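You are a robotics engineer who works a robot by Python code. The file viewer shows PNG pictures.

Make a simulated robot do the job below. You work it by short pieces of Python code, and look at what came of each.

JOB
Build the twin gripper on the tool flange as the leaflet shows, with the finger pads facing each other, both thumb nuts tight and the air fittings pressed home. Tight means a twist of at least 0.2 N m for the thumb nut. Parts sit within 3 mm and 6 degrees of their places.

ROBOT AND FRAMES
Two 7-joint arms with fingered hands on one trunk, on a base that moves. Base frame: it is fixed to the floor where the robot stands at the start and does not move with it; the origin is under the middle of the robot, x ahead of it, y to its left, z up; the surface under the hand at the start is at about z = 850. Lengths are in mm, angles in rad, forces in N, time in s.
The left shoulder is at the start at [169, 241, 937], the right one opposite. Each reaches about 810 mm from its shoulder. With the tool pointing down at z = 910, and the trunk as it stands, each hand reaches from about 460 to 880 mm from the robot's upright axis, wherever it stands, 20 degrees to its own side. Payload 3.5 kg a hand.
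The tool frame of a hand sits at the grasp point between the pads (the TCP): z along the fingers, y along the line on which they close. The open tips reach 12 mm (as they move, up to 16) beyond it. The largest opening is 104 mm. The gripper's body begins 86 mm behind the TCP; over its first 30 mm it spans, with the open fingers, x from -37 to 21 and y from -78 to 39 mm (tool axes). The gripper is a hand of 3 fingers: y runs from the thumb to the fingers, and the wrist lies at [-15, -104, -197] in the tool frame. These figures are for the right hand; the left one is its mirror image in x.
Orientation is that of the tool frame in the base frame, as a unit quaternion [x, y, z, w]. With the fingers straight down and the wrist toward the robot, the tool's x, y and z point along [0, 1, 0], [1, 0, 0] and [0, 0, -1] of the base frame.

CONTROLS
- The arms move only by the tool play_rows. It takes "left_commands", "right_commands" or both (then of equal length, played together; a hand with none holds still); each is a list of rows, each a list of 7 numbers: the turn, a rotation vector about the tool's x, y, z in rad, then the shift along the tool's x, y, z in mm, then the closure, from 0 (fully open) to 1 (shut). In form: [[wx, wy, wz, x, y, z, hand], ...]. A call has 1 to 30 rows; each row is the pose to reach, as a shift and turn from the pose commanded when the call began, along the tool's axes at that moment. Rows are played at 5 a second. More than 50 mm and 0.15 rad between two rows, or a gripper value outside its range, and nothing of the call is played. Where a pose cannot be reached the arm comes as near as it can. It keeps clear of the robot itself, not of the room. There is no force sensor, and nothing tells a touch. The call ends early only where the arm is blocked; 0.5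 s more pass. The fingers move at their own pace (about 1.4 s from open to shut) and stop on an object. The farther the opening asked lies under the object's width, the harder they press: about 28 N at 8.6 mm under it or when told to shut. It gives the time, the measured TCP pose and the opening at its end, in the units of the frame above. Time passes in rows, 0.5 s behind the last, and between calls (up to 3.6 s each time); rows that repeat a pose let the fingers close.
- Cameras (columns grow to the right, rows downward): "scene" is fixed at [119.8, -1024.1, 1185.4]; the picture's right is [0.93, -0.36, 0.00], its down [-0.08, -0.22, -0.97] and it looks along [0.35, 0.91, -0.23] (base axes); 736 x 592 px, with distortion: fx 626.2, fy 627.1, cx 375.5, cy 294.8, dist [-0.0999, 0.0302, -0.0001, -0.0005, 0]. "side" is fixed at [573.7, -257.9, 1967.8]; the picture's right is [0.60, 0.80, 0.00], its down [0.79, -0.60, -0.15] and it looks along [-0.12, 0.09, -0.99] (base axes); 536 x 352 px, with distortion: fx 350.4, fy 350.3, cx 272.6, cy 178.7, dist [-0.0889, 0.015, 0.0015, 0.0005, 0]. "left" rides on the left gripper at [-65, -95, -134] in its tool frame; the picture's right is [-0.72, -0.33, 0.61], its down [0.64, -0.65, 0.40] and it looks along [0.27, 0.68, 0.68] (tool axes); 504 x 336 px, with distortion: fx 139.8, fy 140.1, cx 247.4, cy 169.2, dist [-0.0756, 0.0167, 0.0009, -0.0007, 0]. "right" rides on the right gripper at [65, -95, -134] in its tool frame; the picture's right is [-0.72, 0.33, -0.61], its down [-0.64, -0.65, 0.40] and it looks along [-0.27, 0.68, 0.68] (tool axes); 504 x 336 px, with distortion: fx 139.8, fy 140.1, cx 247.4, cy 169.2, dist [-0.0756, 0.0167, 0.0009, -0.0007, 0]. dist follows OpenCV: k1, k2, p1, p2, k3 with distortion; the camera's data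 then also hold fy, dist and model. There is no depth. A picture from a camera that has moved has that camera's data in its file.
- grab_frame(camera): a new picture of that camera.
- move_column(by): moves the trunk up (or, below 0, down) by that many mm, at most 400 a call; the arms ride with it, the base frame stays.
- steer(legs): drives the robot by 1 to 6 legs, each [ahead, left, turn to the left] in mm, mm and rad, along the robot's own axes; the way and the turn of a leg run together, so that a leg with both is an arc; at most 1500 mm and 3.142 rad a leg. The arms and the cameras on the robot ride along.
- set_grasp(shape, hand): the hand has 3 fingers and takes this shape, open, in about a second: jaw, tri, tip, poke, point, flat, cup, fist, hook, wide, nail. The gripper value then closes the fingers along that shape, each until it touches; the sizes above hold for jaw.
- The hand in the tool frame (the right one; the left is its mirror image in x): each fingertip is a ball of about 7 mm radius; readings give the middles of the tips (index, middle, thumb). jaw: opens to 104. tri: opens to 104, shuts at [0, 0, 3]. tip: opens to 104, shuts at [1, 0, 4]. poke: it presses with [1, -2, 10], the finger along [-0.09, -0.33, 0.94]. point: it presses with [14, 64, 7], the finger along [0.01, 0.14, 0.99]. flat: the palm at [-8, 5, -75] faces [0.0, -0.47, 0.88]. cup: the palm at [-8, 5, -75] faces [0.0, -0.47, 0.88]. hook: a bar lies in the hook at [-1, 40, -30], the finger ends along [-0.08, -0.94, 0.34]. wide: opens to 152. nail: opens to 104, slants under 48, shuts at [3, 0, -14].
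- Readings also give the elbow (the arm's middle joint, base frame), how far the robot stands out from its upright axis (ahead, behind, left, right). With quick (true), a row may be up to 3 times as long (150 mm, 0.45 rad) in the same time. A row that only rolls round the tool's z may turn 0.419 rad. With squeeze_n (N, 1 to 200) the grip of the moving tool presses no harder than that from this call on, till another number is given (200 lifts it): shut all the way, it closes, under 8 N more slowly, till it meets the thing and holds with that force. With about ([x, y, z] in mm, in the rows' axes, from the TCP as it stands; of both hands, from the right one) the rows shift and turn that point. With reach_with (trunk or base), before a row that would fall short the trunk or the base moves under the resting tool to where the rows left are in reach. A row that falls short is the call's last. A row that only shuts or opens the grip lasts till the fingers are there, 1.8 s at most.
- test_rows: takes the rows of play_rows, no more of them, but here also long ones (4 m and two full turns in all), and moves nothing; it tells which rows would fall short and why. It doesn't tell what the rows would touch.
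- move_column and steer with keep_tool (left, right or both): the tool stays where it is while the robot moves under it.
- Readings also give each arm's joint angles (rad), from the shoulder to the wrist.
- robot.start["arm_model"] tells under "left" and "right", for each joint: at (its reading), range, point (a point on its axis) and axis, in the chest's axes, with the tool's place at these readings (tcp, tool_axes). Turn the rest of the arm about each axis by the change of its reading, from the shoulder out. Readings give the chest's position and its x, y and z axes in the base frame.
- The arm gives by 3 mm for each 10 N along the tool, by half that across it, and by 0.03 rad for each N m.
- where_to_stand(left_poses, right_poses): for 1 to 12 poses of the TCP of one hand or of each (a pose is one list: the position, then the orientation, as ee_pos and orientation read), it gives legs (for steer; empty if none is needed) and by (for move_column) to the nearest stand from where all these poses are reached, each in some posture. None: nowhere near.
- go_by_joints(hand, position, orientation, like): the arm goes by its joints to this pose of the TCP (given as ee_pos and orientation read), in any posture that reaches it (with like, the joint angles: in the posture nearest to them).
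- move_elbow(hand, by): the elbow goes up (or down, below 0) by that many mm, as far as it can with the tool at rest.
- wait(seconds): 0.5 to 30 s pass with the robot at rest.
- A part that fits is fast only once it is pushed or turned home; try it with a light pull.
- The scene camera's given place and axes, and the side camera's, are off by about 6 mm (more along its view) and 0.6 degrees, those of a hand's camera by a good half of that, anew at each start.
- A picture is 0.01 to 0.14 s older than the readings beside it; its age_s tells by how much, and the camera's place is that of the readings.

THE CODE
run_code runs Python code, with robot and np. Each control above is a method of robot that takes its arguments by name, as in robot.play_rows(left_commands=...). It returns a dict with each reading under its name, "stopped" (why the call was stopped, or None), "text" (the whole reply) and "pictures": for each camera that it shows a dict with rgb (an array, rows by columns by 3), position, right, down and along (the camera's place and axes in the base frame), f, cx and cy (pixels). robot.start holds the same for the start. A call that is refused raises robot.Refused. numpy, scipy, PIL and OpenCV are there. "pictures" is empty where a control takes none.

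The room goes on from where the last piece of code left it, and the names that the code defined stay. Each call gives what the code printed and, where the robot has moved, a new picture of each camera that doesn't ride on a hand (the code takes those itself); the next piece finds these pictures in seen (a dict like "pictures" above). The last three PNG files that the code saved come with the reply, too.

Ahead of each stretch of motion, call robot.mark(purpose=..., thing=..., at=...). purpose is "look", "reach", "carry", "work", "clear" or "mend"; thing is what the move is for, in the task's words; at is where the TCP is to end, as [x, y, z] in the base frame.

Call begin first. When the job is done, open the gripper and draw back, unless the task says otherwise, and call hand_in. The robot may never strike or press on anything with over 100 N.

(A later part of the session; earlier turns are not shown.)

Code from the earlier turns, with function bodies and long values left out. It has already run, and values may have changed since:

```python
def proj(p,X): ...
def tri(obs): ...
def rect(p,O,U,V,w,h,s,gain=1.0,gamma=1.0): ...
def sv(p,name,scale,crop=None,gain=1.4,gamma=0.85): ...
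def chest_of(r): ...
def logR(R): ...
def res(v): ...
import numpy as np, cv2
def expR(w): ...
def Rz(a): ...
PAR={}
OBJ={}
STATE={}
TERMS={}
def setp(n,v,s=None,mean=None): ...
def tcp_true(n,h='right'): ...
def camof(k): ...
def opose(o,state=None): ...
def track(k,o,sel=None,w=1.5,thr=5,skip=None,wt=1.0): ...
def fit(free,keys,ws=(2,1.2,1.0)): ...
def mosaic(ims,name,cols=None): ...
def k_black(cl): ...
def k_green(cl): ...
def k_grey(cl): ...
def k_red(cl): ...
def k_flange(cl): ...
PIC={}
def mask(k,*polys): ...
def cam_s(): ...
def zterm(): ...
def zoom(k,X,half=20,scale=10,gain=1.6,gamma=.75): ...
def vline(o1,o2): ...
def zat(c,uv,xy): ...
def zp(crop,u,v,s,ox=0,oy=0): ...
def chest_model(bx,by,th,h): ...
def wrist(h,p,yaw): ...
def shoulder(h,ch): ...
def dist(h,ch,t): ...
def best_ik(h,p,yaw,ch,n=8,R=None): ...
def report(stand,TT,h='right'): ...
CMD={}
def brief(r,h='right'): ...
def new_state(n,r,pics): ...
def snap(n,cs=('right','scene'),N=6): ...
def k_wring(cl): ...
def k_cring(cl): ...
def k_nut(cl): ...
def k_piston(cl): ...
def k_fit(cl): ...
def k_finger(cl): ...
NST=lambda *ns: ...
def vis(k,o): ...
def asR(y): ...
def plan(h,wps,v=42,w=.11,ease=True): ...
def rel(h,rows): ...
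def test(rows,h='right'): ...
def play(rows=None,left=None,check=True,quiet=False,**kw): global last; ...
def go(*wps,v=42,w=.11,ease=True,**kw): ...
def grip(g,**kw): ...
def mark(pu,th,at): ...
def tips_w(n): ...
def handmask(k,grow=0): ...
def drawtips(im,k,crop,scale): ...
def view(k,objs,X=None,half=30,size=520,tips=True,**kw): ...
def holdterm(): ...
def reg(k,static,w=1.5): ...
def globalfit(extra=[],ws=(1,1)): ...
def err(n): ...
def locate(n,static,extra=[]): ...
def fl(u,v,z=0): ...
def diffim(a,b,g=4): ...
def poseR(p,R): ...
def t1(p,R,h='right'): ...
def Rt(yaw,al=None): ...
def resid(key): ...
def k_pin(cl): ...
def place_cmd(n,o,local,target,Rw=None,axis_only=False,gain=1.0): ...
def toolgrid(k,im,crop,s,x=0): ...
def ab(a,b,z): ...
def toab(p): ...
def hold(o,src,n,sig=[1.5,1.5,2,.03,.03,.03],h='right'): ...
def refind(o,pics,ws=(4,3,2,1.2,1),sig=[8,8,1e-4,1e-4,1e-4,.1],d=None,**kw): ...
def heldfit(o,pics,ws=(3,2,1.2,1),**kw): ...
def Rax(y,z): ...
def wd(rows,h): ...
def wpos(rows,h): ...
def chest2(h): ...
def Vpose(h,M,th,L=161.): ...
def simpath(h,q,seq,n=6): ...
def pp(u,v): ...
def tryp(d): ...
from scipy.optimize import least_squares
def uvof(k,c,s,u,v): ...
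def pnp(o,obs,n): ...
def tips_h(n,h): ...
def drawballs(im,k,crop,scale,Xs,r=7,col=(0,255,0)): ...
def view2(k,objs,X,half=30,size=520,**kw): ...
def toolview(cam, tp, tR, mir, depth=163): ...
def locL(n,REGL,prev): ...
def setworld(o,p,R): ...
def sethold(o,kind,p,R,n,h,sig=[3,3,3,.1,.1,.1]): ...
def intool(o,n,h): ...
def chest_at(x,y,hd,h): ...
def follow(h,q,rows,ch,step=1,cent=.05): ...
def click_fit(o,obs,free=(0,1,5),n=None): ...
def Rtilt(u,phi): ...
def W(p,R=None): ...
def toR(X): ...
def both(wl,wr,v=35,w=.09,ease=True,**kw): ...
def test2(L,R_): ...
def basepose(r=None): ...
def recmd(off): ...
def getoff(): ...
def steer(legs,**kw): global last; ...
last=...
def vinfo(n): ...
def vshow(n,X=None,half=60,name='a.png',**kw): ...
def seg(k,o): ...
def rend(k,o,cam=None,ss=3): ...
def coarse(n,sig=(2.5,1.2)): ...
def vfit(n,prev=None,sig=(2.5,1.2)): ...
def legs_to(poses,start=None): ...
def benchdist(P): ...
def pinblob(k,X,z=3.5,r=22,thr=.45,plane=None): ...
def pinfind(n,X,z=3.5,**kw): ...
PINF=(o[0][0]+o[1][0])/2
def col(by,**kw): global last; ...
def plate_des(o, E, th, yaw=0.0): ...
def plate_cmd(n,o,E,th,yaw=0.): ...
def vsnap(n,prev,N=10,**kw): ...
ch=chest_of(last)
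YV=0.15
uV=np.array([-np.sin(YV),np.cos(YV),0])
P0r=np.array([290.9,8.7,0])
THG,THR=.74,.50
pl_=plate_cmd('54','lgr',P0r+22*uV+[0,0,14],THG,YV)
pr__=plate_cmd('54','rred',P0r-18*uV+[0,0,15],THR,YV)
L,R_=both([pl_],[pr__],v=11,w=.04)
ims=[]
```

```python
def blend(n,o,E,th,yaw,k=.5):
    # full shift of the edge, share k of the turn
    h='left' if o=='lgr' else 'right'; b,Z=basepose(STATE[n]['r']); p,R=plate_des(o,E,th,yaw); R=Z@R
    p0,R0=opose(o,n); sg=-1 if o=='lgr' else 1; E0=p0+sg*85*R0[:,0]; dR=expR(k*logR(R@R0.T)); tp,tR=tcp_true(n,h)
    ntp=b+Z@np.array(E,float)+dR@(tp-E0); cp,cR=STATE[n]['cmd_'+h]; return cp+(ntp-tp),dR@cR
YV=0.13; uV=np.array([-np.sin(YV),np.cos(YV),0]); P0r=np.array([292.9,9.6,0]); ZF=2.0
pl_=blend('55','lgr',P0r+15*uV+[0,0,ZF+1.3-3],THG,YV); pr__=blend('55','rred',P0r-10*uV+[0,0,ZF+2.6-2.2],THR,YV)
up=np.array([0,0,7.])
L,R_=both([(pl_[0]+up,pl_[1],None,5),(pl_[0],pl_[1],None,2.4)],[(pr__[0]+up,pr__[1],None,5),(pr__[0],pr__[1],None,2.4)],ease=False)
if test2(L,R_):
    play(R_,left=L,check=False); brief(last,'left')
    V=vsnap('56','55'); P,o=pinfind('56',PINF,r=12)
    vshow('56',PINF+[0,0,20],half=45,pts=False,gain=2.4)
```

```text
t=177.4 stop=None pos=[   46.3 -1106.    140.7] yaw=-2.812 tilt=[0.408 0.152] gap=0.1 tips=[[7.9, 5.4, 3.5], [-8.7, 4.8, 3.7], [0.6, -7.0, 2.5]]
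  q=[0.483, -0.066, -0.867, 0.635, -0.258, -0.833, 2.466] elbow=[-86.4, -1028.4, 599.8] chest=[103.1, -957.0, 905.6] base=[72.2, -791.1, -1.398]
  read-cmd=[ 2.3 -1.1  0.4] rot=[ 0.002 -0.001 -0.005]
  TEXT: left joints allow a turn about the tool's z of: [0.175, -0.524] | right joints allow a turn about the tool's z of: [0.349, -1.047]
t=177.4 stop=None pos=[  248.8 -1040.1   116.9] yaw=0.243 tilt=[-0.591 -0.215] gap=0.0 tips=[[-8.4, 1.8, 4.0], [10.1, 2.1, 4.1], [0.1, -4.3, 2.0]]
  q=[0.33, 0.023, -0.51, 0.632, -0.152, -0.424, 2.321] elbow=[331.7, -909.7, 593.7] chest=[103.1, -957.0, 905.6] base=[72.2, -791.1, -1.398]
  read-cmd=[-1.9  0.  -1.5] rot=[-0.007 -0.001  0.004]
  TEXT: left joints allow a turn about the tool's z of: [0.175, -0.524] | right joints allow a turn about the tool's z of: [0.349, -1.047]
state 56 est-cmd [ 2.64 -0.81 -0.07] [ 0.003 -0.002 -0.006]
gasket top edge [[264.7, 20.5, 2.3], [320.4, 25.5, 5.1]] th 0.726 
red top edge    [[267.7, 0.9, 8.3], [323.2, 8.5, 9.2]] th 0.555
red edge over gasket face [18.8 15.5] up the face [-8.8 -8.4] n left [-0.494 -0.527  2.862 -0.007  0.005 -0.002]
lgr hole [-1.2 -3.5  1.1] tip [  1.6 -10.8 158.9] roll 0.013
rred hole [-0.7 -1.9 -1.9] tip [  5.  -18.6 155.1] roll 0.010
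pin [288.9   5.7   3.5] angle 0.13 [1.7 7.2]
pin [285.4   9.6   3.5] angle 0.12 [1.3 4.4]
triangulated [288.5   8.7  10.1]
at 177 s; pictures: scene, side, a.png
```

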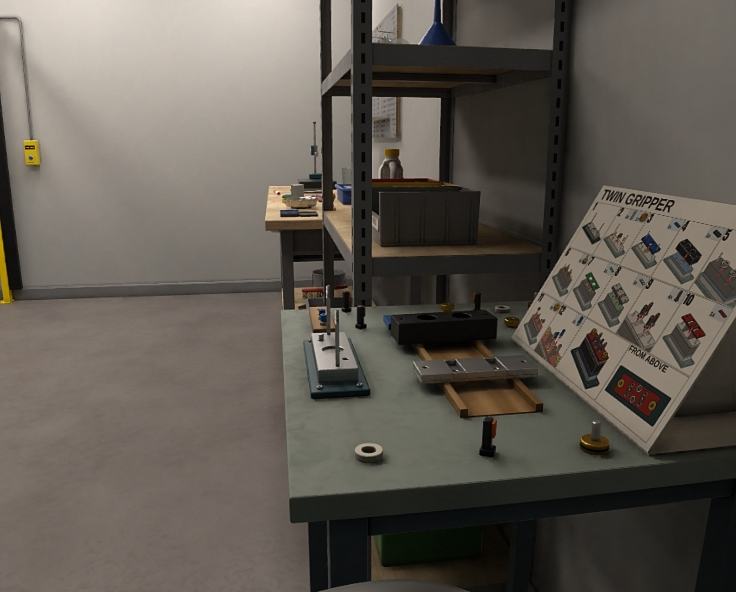

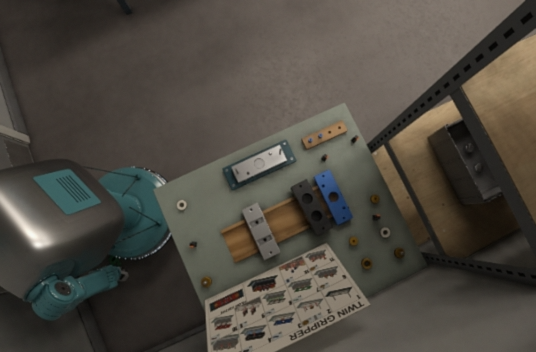

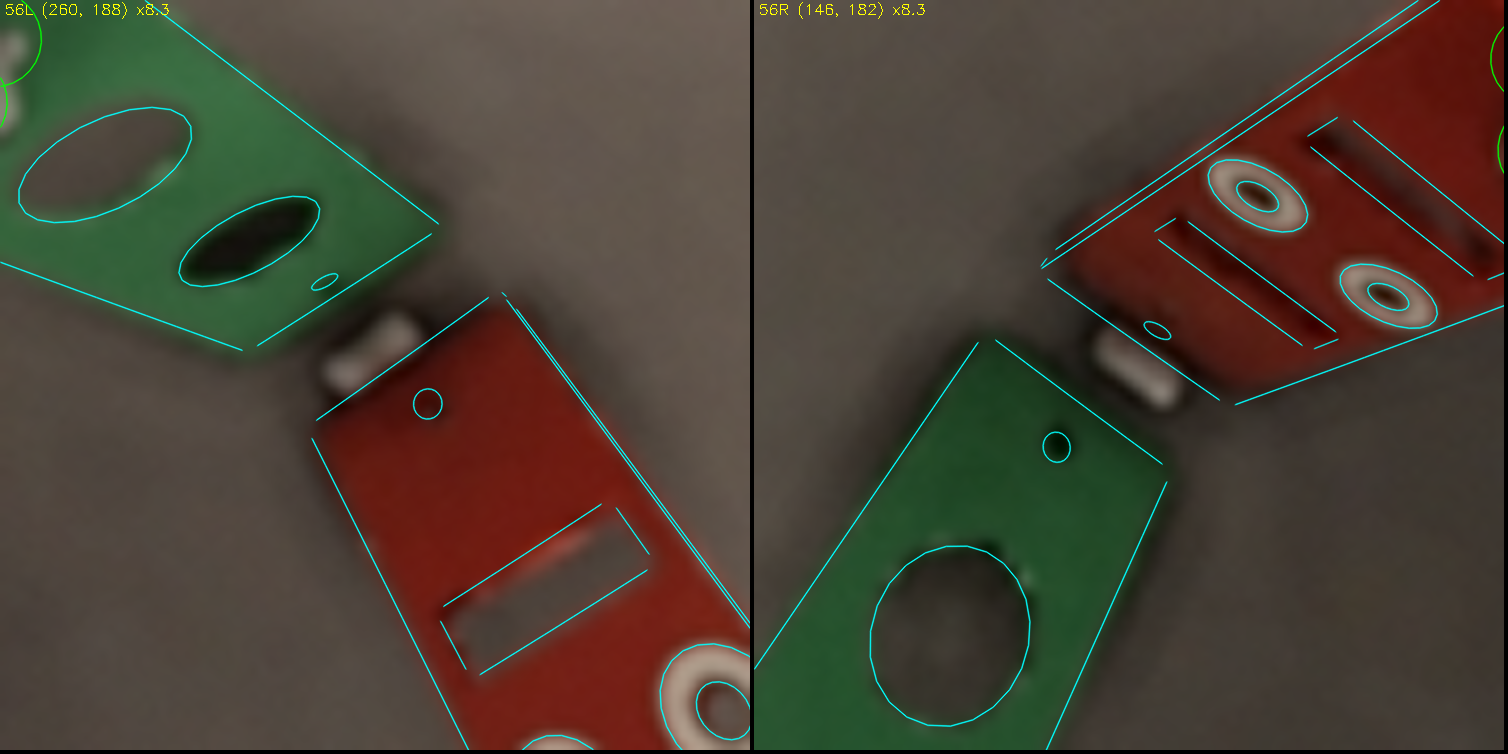

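```python
def raw(k,crop,s=9,gain=3.2,gamma=.7,grid=10):
    im=sv(PIC[k],None,s,crop,gain,gamma).copy()
    for u in range(-(-crop[0]//grid)*grid,crop[2],grid):
        for v in range(-(-crop[1]//grid)*grid,crop[3],grid): cv2.drawMarker(im,(int((u-crop[0]+.5)*s),int((v-crop[1]+.5)*s)),(255,255,0),cv2.MARKER_CROSS,5,1)
    cv2.putText(im,'%s %s'%(k,crop[:2]),(4,14),0,.5,(255,255,0),1); return im
mosaic([raw('55L',(270,195,345,260)),raw('56L',(270,195,345,260)),raw('55R',(155,190,230,255)),raw('56R',(155,190,230,255))],'a.png',2)
```

```text
at 177 s; pictures: a.png
```

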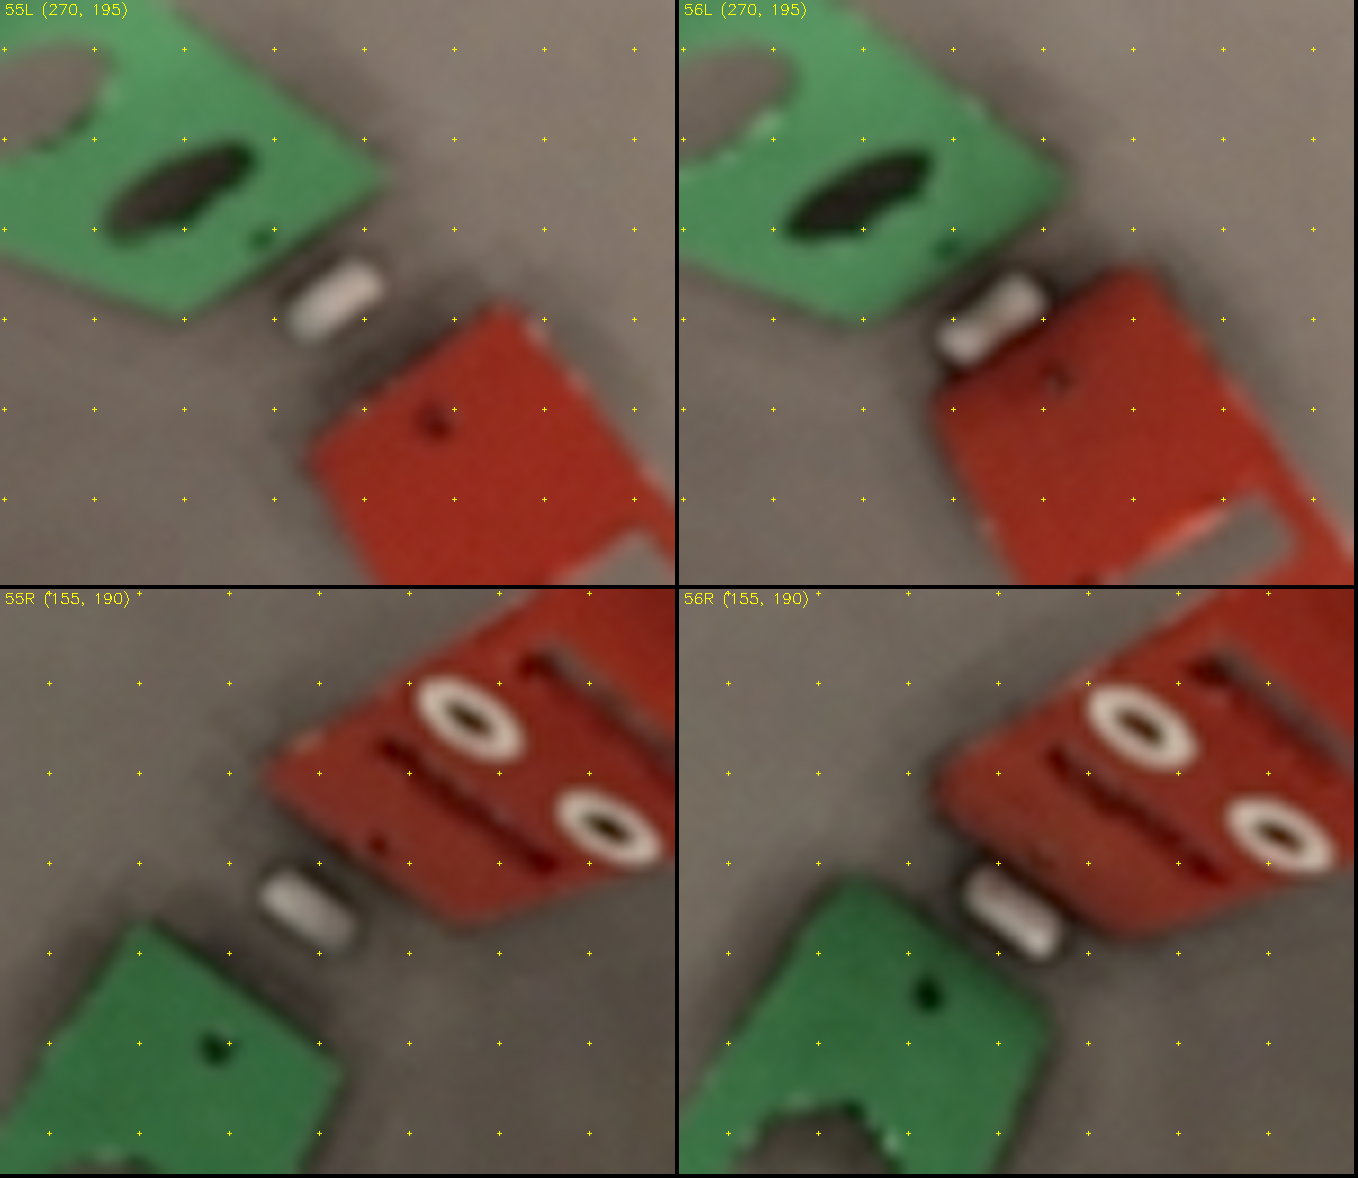

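```python
b,Z=basepose(); uW=Z@uV
pL_,RL_=CMD['left']
mark('mend','dowel pin on the floor (scoop it up)',pL_-19*uW)
play(left=plan('left',[(pL_-15*uW,RL_,None,2.5)],ease=False),quiet=True); brief(last,'left')
snap('57',('right','left'),N=10)
for h in CMD: STATE['57']['cmd_'+h]=CMD[h]
mosaic([raw('56L',(270,195,345,260)),raw('57L',(270,195,345,260)),raw('56R',(155,190,230,255)),raw('57R',(155,190,230,255))],'a.png',2)
```

```text
t=179.4 stop=None pos=[  234.7 -1045.2   116.5] yaw=0.243 tilt=[-0.591 -0.215] gap=0.0 tips=[[-8.4, 1.8, 4.0], [10.1, 2.1, 4.1], [0.1, -4.3, 2.0]]
  q=[0.349, -0.016, -0.496, 0.588, -0.209, -0.417, 2.358] elbow=[317.7, -920.8, 593.9] chest=[103.1, -957.0, 905.6] base=[72.2, -791.1, -1.398]
  read-cmd=[-1.7 -0.6 -1.9] rot=[-0.007 -0.001  0.004]
  TEXT: left joints allow a turn about the tool's z of: [0.175, -0.524]
state 57 est-cmd [ 2.64 -0.82 -0.11] [ 0.003 -0.002 -0.006]
at 179 s; pictures: scene, side, a.png
```

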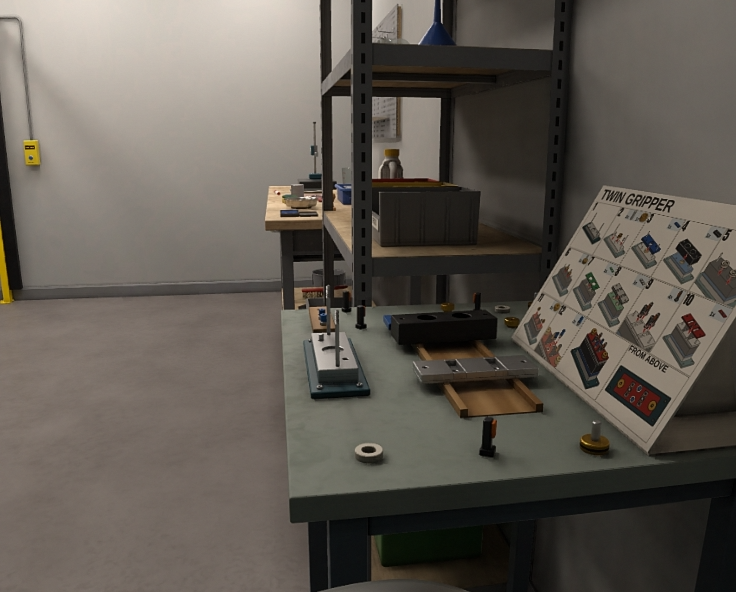

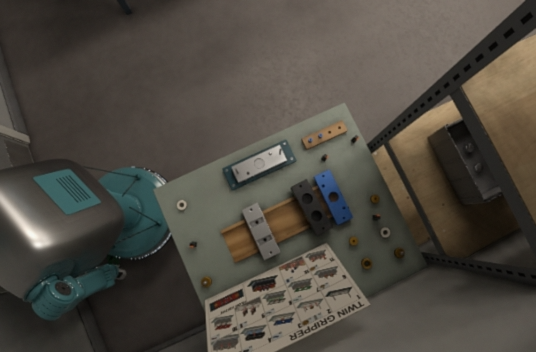

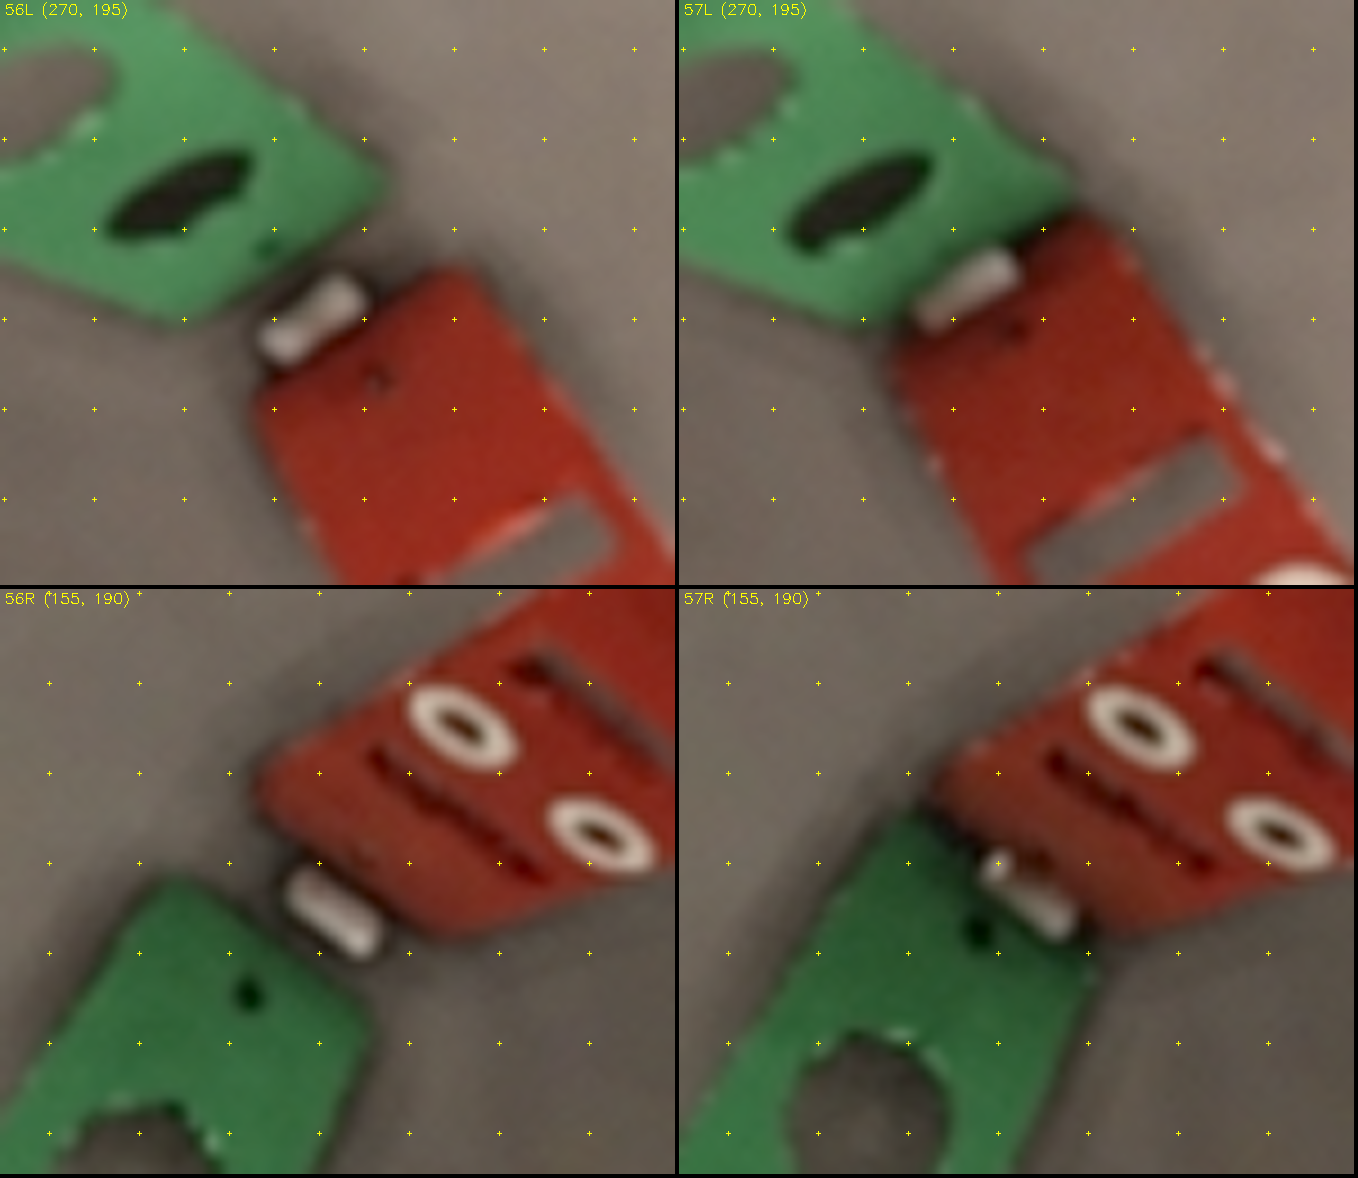

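```python
def vfine(n,prev,ws=(2,1.5,1,.8),tips=False):
    for h in ('left','right'): setp('n:%s:%s'%(n,h),np.zeros(6),[4,4,4,.006,.006,.006] if h=='left' else [.01,.01,.01,1e-5,1e-5,1e-5])
    PAR['n:%s:left'%n][:]=PAR['n:%s:left'%prev]
    for o in ('lgr','rred'):
        for k in [k for k in TERMS if k[1]==o]: del TERMS[k]
        setp('o:'+o,PAR['o:'+o],[3,3,.7,.1,.1,.1])
    S={('L','lgr'):'t\\+y|t-y|c',('R','lgr'):'t\\+y|t-y|c|h-',('L','rred'):'t\\+y|t-y|po|pi|h\\+|sA|sB',('R','rred'):'t\\+y|b-y|po|pi'}
    keys=[]
    for (c,o),s in S.items(): track(n+c,o,w=ws[0],sel=s,thr=3); keys.append((n+c,o))
    fit(['n:%s:left'%n,'o:lgr','o:rred'],keys,ws=ws)
    return vinfo(n)
def setplate(o,n,h,hole,tip,roll):
    a=np.array(tip,float)-hole; a/=np.linalg.norm(a); x=-a if o=='lgr' else a; nrm=np.array([0,-1.,0])-a*(-a[1]); nrm/=np.linalg.norm(nrm); R=np.stack([x,np.cross(nrm,x),nrm],1)
    tp,tR=tcp_true(n,h); sethold(o,OBJ[o]['kind'],tp+tR@(np.array(hole)+73*a),tR@R,n,h)
setplate('rred','57','right',[-.5,-3,1],[3,-14,158.5],0); setplate('lgr','57','left',[-.5,-1.3,1],[1,-13,158.5],0)
PAR['n:56:left'][:]=PAR['n:55:left']
V=vfine('56','55'); V=vfine('57','56')
def pin2(n,uvL,uvR):
    P=tri([camof(n+'L'),camof(n+'R')],[uvL,uvR]) if False else None
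    r=least_squares(lambda X:np.r_[proj(camof(n+'L'),X)[0]-uvL,proj(camof(n+'R'),X)[0]-uvR],opose('lgr',n)[0]); b,Z=basepose(STATE[n]['r']); X=(r.x-b)@Z
    pg,Rg=opose('lgr',n); pr_,Rr_=opose('rred',n); print('pin',X.round(1),'res',r.fun.round(1),'in gasket',((r.x-pg)@Rg).round(1),'in red',((r.x-pr_)@Rr_).round(1)); return r.x
pin2('57',uvof('',(270,195),9,968-679,290),uvof('',(155,190),9,1028-679,895-589))
pin2('56',uvof('',(270,195),9,992-679,319),uvof('',(155,190),9,1012-679,912-589))
vshow('57',PINF+[0,0,40],half=55,pts=True,gain=2.6)
```

```text
gasket top edge [[264.2, 20.1, 1.7], [319.9, 26.0, 3.8]] th 0.746 
red top edge    [[266.9, -0.6, 4.4], [322.4, 6.9, 4.9]] th 0.533
red edge over gasket face [17.1 14.8] up the face [-12.2 -12.3] n left [-0.18  -0.091  1.045 -0.003 -0.    -0.002]
lgr hole [-0.7 -1.3  0.8] tip [  1.3 -12.6 158.4] roll -0.007
rred hole [-0.9 -2.2  0.8] tip [  4.1 -15.6 158.2] roll 0.016
gasket top edge [[266.5, 5.0, 1.5], [322.1, 11.1, 3.8]] th 0.750 
red top edge    [[267.0, -0.7, 4.3], [322.4, 7.3, 5.1]] th 0.535
red edge over gasket face [6.  3.6] up the face [-1.9 -1.7] n left [-0.217  0.588  1.049 -0.005  0.    -0.003]
lgr hole [-0.4 -1.2  1. ] tip [  1.2 -13.2 158.5] roll -0.010
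rred hole [-0.8 -2.   0.9] tip [  4.2 -15.7 158.2] roll 0.005
pin [291.    3.8   6.8] res [-0.2  0.2 -0.2 -0.2] in gasket [-84.5   3.6   5.7] in red [83.7  3.6  2. ]
pin [289.7   8.8   4.3] res [-0.  0. -0. -0.] in gasket [-93.1   3.9  10.6] in red [88.5  4.2  5.1]
at 179 s; pictures: a.png
```

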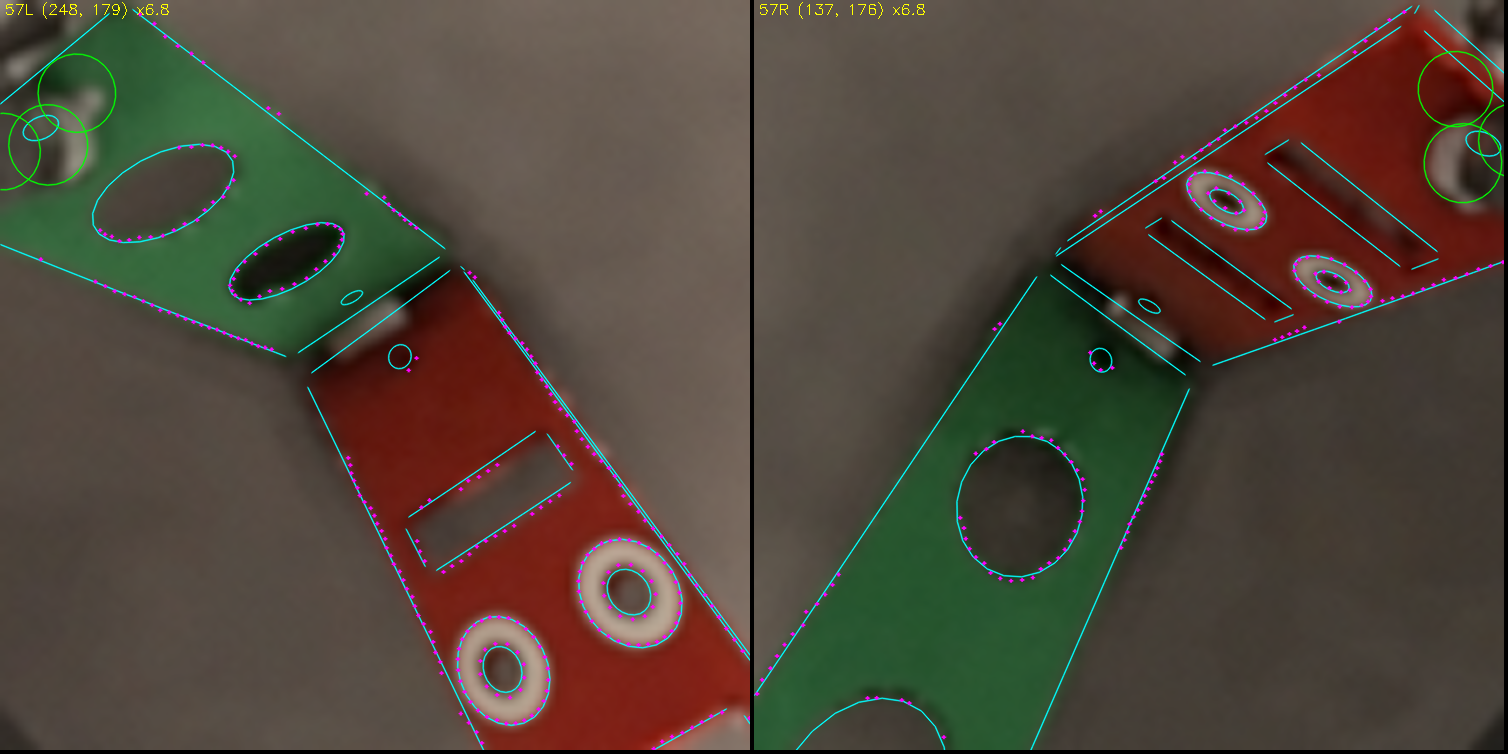

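```python
ez=np.array([0,0,1.]); pL_,RL_=CMD['left']; pR_,RR_=CMD['right']
def uz(u,z): return u*uW+z*ez
seq=[((-2.5,0),(0,0)),((-5,0),(0,0)),((-6.5,0),(.5,.5)),((-6.5,0),(2.4,2.5)),((-6.5,0),(4.3,4.6)),((-6.5,0),(6.2,6.7)),((-6.5,.5),(8.2,8.8)),
     ((-7.5,3.5),(8.2,10.5)),((-8.8,7.5),(8.2,13.3)),((-10,12),(8.2,16.6)),((-11,17),(8.2,20.8)),((-11,22),(8.2,25.8)),((-11,26),(8.2,29.8))]
L=[(pL_+uz(*a),RL_,1.) for a,_ in seq]; R_=[(pR_+uz(*c),RR_,1.) for _,c in seq]
mark('mend','dowel pin on the floor (scoop it up)',R_[-1][0])
if test2(L,R_):
    play(R_,left=L,check=False,quiet=True)
    snap('58',('right','left'),N=10)
    for h in CMD: STATE['58']['cmd_'+h]=CMD[h]
    V=vfine('58','57',ws=(3,2,1.5,1,.8))
    mosaic([raw('58L',(265,185,345,260)),raw('58R',(155,185,235,260))],'b.png',2)
    vshow('58',half=55,pts=True,gain=2.6)
```

```text
state 58 est-cmd [ 3.05 -0.31 -1.45] [ 0.003 -0.    -0.005]
gasket top edge [[265.3, -0.8, 21.3], [321.0, 4.3, 24.2]] th 0.712 
red top edge    [[266.6, 5.4, 30.8], [322.1, 12.8, 31.7]] th 0.522
red edge over gasket face [ 1.6 -1.4] up the face [11.1 11.1] n left [-0.641  0.221 -0.024 -0.002  0.002 -0.005]
lgr hole [ 0.5 -1.2  0.9] tip [  1.3  -6.7 158.8] roll 0.014
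rred hole [-1.3 -0.7  1.1] tip [  5.  -12.3 158.6] roll 0.014
at 183 s; pictures: scene, side, b.png, a.png
```

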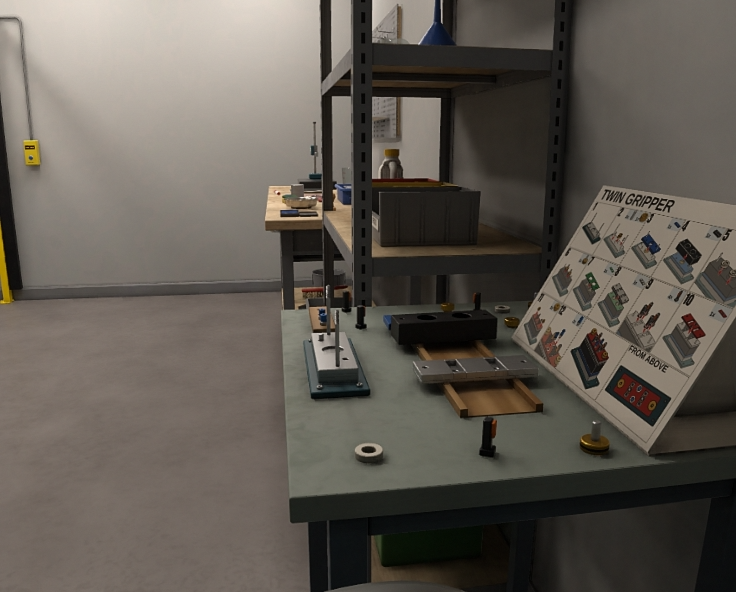

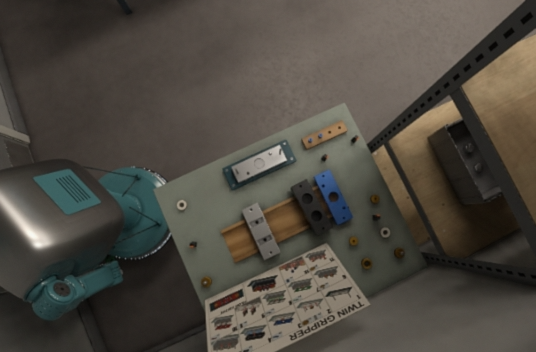

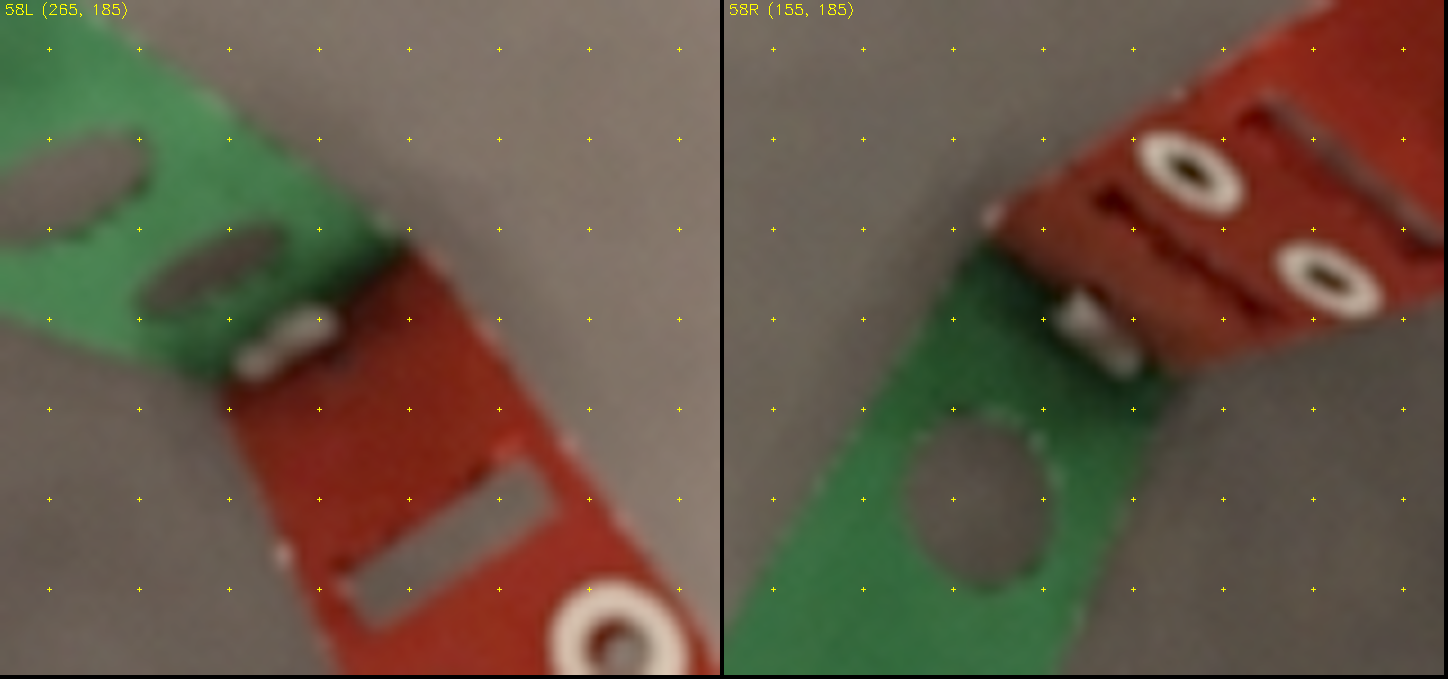

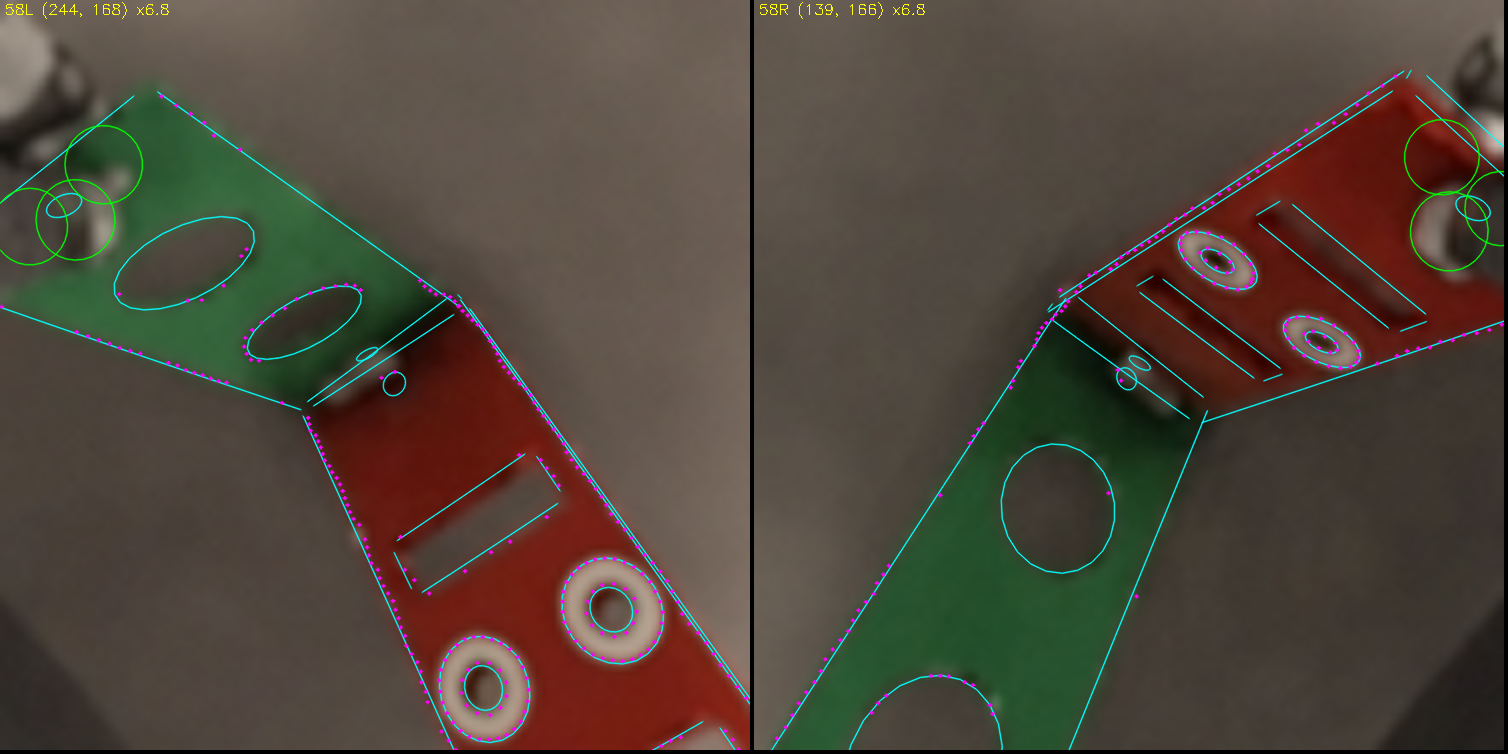

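```python
def vmove(d,over=0.,press=0.,n=10,dR=None,c=None):
    """both hands shift by d (world); red goes `over` further up the gasket; gasket presses `press` more"""
    pg,Rg=opose('lgr',VN); f=Rg[:,0]; ng=Rg[:,2]; b0,Z0=basepose(STATE[VN]['r']); b,Z=basepose(); f=Z@Z0.T@f; ng=Z@Z0.T@ng
    ts=(1-np.cos(np.pi*np.arange(1,n+1)/n))/2; tk=np.clip(np.arange(1,n+1)/max(1,n*.6),0,1); out=[]
    for h,ex in (('left',press*ng),('right',over*f)):
        p,R=CMD[h]; rows=[]
        for t,k in zip(ts,tk):
            Q=np.eye(3) if dR is None else expR(t*np.array(dR)); cc=np.zeros(3) if c is None else c
            rows.append((cc+Q@(p+k*ex-cc)+t*np.array(d,float),Q@R,1.))
        out.append(rows)
    if not test2(*out): raise RuntimeError('reach')
    play(out[1],left=out[0],check=False,quiet=True)
def vcheck(n,ws=(3,2,1.5,1,.8),co=True):
    global VN
    snap(n,('right','left'),N=8)
    for h in CMD: STATE[n]['cmd_'+h]=CMD[h]
    if co:
        for h in ('left','right'): setp('n:%s:%s'%(n,h),np.zeros(6),[4,4,4,.006,.006,.006])
        PAR['n:%s:left'%n][:]=PAR['n:%s:left'%VN]; coarse(n,(2,1.2)); PAR['n:tmp:left']=PAR['n:%s:left'%n].copy(); V=vfine(n,'tmp',ws=(1.5,1,.8))
    else: V=vfine(n,VN,ws)
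    VN=n; print('q',last['left_joint angles'],last['right_joint angles'])
    pg,Rg=opose('lgr',n); X=pg-60*Rg[:,0]
    mosaic([view2(n+c,['lgr','rred'],X,half=42,size=600,pts=False,gain=2.2) for c in 'LR']+[view2(n+c,[],X,half=42,size=600,lines=False,gain=2.6) for c in 'LR'],'a.png',2); return V
VN='58'
mark('mend','dowel pin (carry it back to the bench)',CMD['right'][0]+[0,0,80])
vmove([0,0,80],over=6,press=5,n=12)
V=vcheck('59')
```

```text
state 59 est-cmd [ 2.49 -0.72 -0.75] [ 0.004 -0.    -0.005]
gasket top edge [[265.2, -0.3, 102.1], [320.9, 5.2, 104.7]] th 0.672 
red top edge    [[266.9, 5.1, 114.3], [322.5, 12.2, 114.9]] th 0.490
red edge over gasket face [3.5 1. ] up the face [12.7 12.1] n left [-0.042  1.05   1.117 -0.003  0.    -0.003]
lgr hole [ 0.3 -1.3  2. ] tip [  1.3  -0.7 159.9] roll 0.007
rred hole [-0.9 -1.6  0.9] tip [  5.1  -8.1 158.6] roll 0.021
q [0.045, 0.185, -0.586, 1.475, -0.131, -0.951, 2.356] [0.339, 0.197, -0.984, 1.477, -0.145, -1.384, 2.443]
at 185 s; pictures: scene, side, a.png
```

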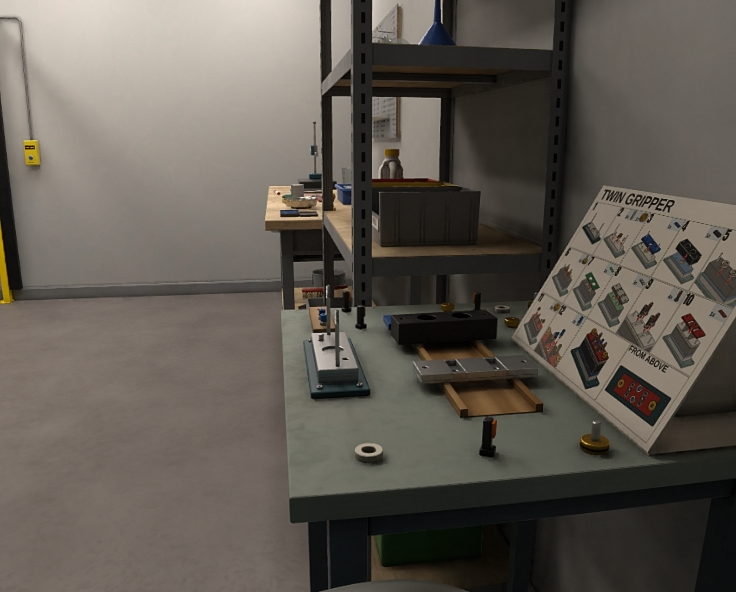

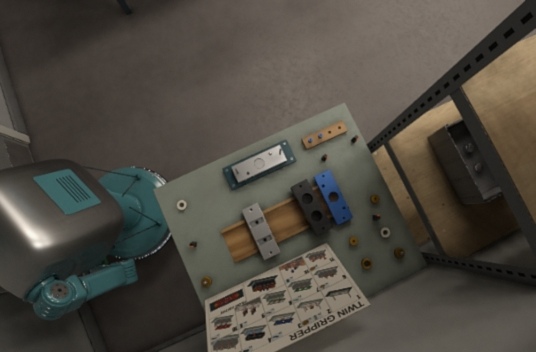

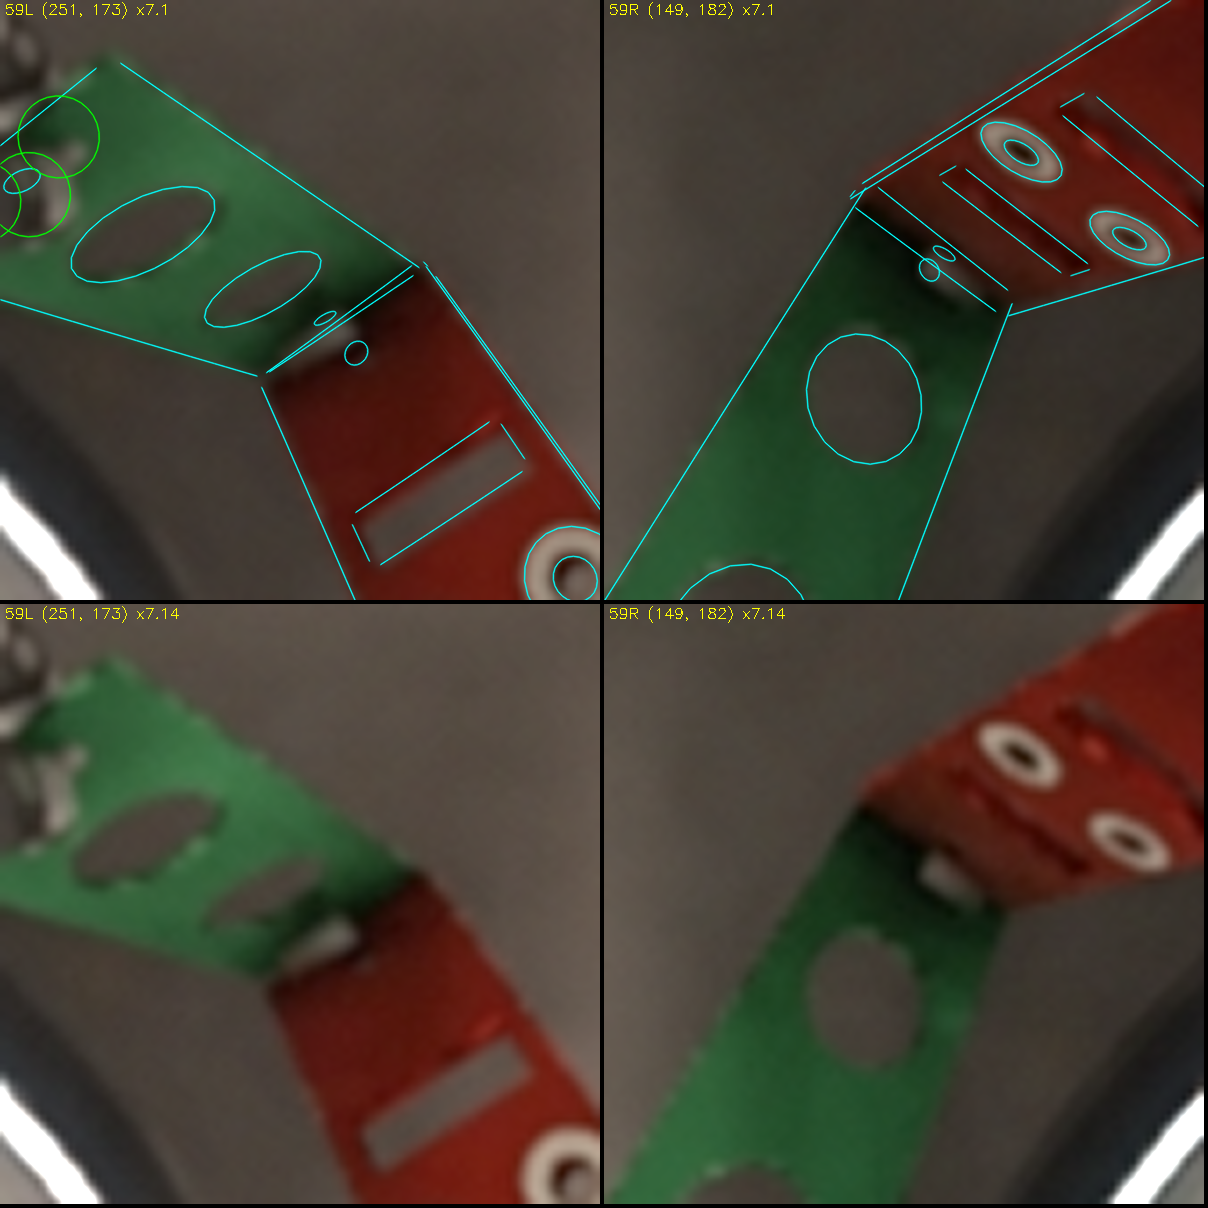

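```python
def groove(n):
    pg,Rg=opose('lgr',n); pr_,Rr_=opose('rred',n); n1,n2=Rg[:,2],Rr_[:,2]; d=np.cross(n1,n2); d/=np.linalg.norm(d); b,Z=basepose(STATE[n]['r']); d*=np.sign(d@Z[:,0])
    c=np.linalg.solve(np.array([n1,n2,d]),[n1@pg+3.5,n2@pr_+3.5,d@(pg-70*Rg[:,0])]); return c,d
def grooveview(n):
    c,d=groove(n); ims=[]
    for k in 'LR':
        cam=camof(n+k); v=c-cam['position']; e2=np.cross(v,d); e2/=np.linalg.norm(e2)
        im=rect(cam,c-40*d-15*e2,d,e2,80,30,9,4.0,.7).copy()
        for s in (-28,-10,0,10,28): cv2.line(im,(int((s+40)*9),0),(int((s+40)*9),30),(255,255,0),1)
        cv2.putText(im,n+k+' slope %.3f'%d[2],(4,260),0,.5,(255,255,0),1); ims.append(im)
    return ims
GV={}
GV['59']=grooveview('59')
keep={o:PAR['o:'+o].copy() for o in ('lgr','rred')}
for n,p in (('57','56'),('58','57')):
    vfine(n,p,ws=(4,3,2,1.5,1,.8)); GV[n]=grooveview(n)
for o in keep: PAR['o:'+o]=keep[o]
mosaic(GV['57']+GV['58']+GV['59'],'b.png',2)
```

```text
gasket top edge [[266.4, 5.0, 1.2], [322.0, 11.3, 3.3]] th 0.752 
red top edge    [[267.0, -0.6, 4.3], [322.4, 7.3, 5.0]] th 0.535
red edge over gasket face [6.3 4.1] up the face [-1.6 -1.5] n left [ 0.118  0.536  1.742 -0.004 -0.001 -0.003]
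lgr hole [-0.  -0.5  1.9] tip [  1.5 -13.  159.4] roll -0.014
rred hole [-0.7 -2.   0.9] tip [  4.1 -15.8 158.2] roll 0.007
gasket top edge [[265.4, -1.2, 21.0], [321.0, 4.2, 23.8]] th 0.716 
red top edge    [[266.6, 5.4, 30.9], [322.1, 12.8, 31.8]] th 0.522
red edge over gasket face [ 1.6 -1.2] up the face [11.6 11.5] n left [-0.527  0.188  0.293 -0.002  0.001 -0.005]
lgr hole [ 0.8 -0.4  1.6] tip [  1.4  -6.7 159.5] roll 0.011
rred hole [-1.2 -0.8  1. ] tip [  5.  -12.4 158.5] roll 0.014
at 185 s; pictures: b.png
```

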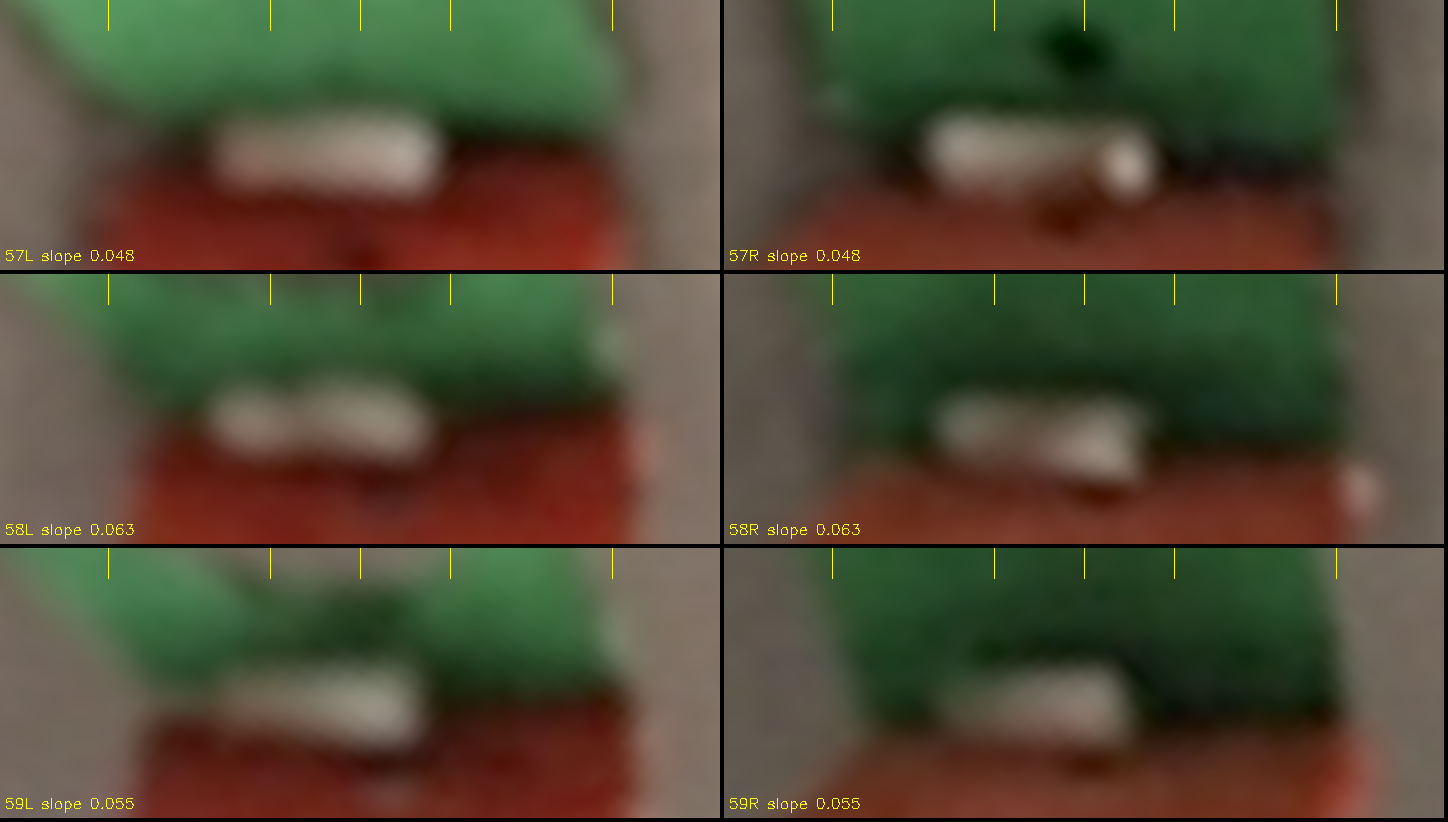

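```python
vfine('59','58'); c,d=groove('59')
vmove([0,0,60],over=4,press=0,n=10,dR=0.06*uW,c=c)
col(120)
V=vcheck('60'); mosaic(grooveview('60'),'b.png',2)
```

```text
gasket top edge [[265.3, -0.5, 102.1], [321.0, 5.1, 104.7]] th 0.673 
red top edge    [[266.9, 5.1, 114.3], [322.5, 12.2, 115.0]] th 0.490
red edge over gasket face [3.4 0.9] up the face [12.8 12.3] n left [-0.12   1.028  1.066 -0.003  0.001 -0.003]
lgr hole [ 0.3 -1.2  2. ] tip [  1.3  -0.8 160. ] roll 0.005
rred hole [-1.  -1.6  0.8] tip [  5.1  -8.2 158.6] roll 0.021
dz 119.5 [-120.0, 634.0]
t=189.8 stop=None pos=[   63.4 -1109.5   435.5] yaw=-2.845 tilt=[0.395 0.202] gap=0.1 tips=[[7.9, 5.4, 3.5], [-7.6, 4.7, 3.0], [0.6, -7.0, 2.5]]
  q=[0.328, 0.201, -0.955, 1.618, 0.037, -1.644, 2.356] elbow=[-173.4, -987.1, 719.6] chest=[92.1, -902.8, 1025.5] base=[72.2, -791.1, -1.398]
  read-cmd=[ 1.8 -1.3 -2.6] rot=[-0.    -0.005 -0.007]
t=189.8 stop=None pos=[  222.  -1055.    404.2] yaw=0.295 tilt=[-0.607 -0.171] gap=0.0 tips=[[-8.3, 2.4, 3.5], [11.1, 4.6, 3.1], [1.6, -5.4, 2.1]]
  q=[-0.01, 0.23, -0.583, 1.684, 0.037, -1.267, 2.297] elbow=[372.9, -797.9, 730.2] chest=[92.1, -902.8, 1025.5] base=[72.2, -791.1, -1.398]
  read-cmd=[-0.7  0.7 -0.4] rot=[-0.008 -0.002  0.007]
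[404.0, 240.0, 363.0, 347.0]
state 60 est-cmd [ 1.55 -1.21 -1.73] [ 0.001 -0.004 -0.006]
gasket top edge [[268.1, 0.7, 278.9], [323.9, 5.7, 280.7]] th 0.673 
red top edge    [[269.6, 5.3, 295.7], [325.2, 11.7, 293.4]] th 0.451
red edge over gasket face [7.  3.3] up the face [15.8 13.6] n left [ 0.038  1.31   1.356 -0.003 -0.     0.004]
lgr hole [1.  0.4 3.2] tip [ -1.1   1.3 161.2] roll 0.048
rred hole [-0.2 -3.1  1.8] tip [  7.1  -4.  159.6] roll 0.026
q [-0.01, 0.23, -0.583, 1.684, 0.037, -1.267, 2.297] [0.328, 0.201, -0.955, 1.618, 0.037, -1.644, 2.356]
at 190 s; pictures: scene, side, a.png, b.png
```

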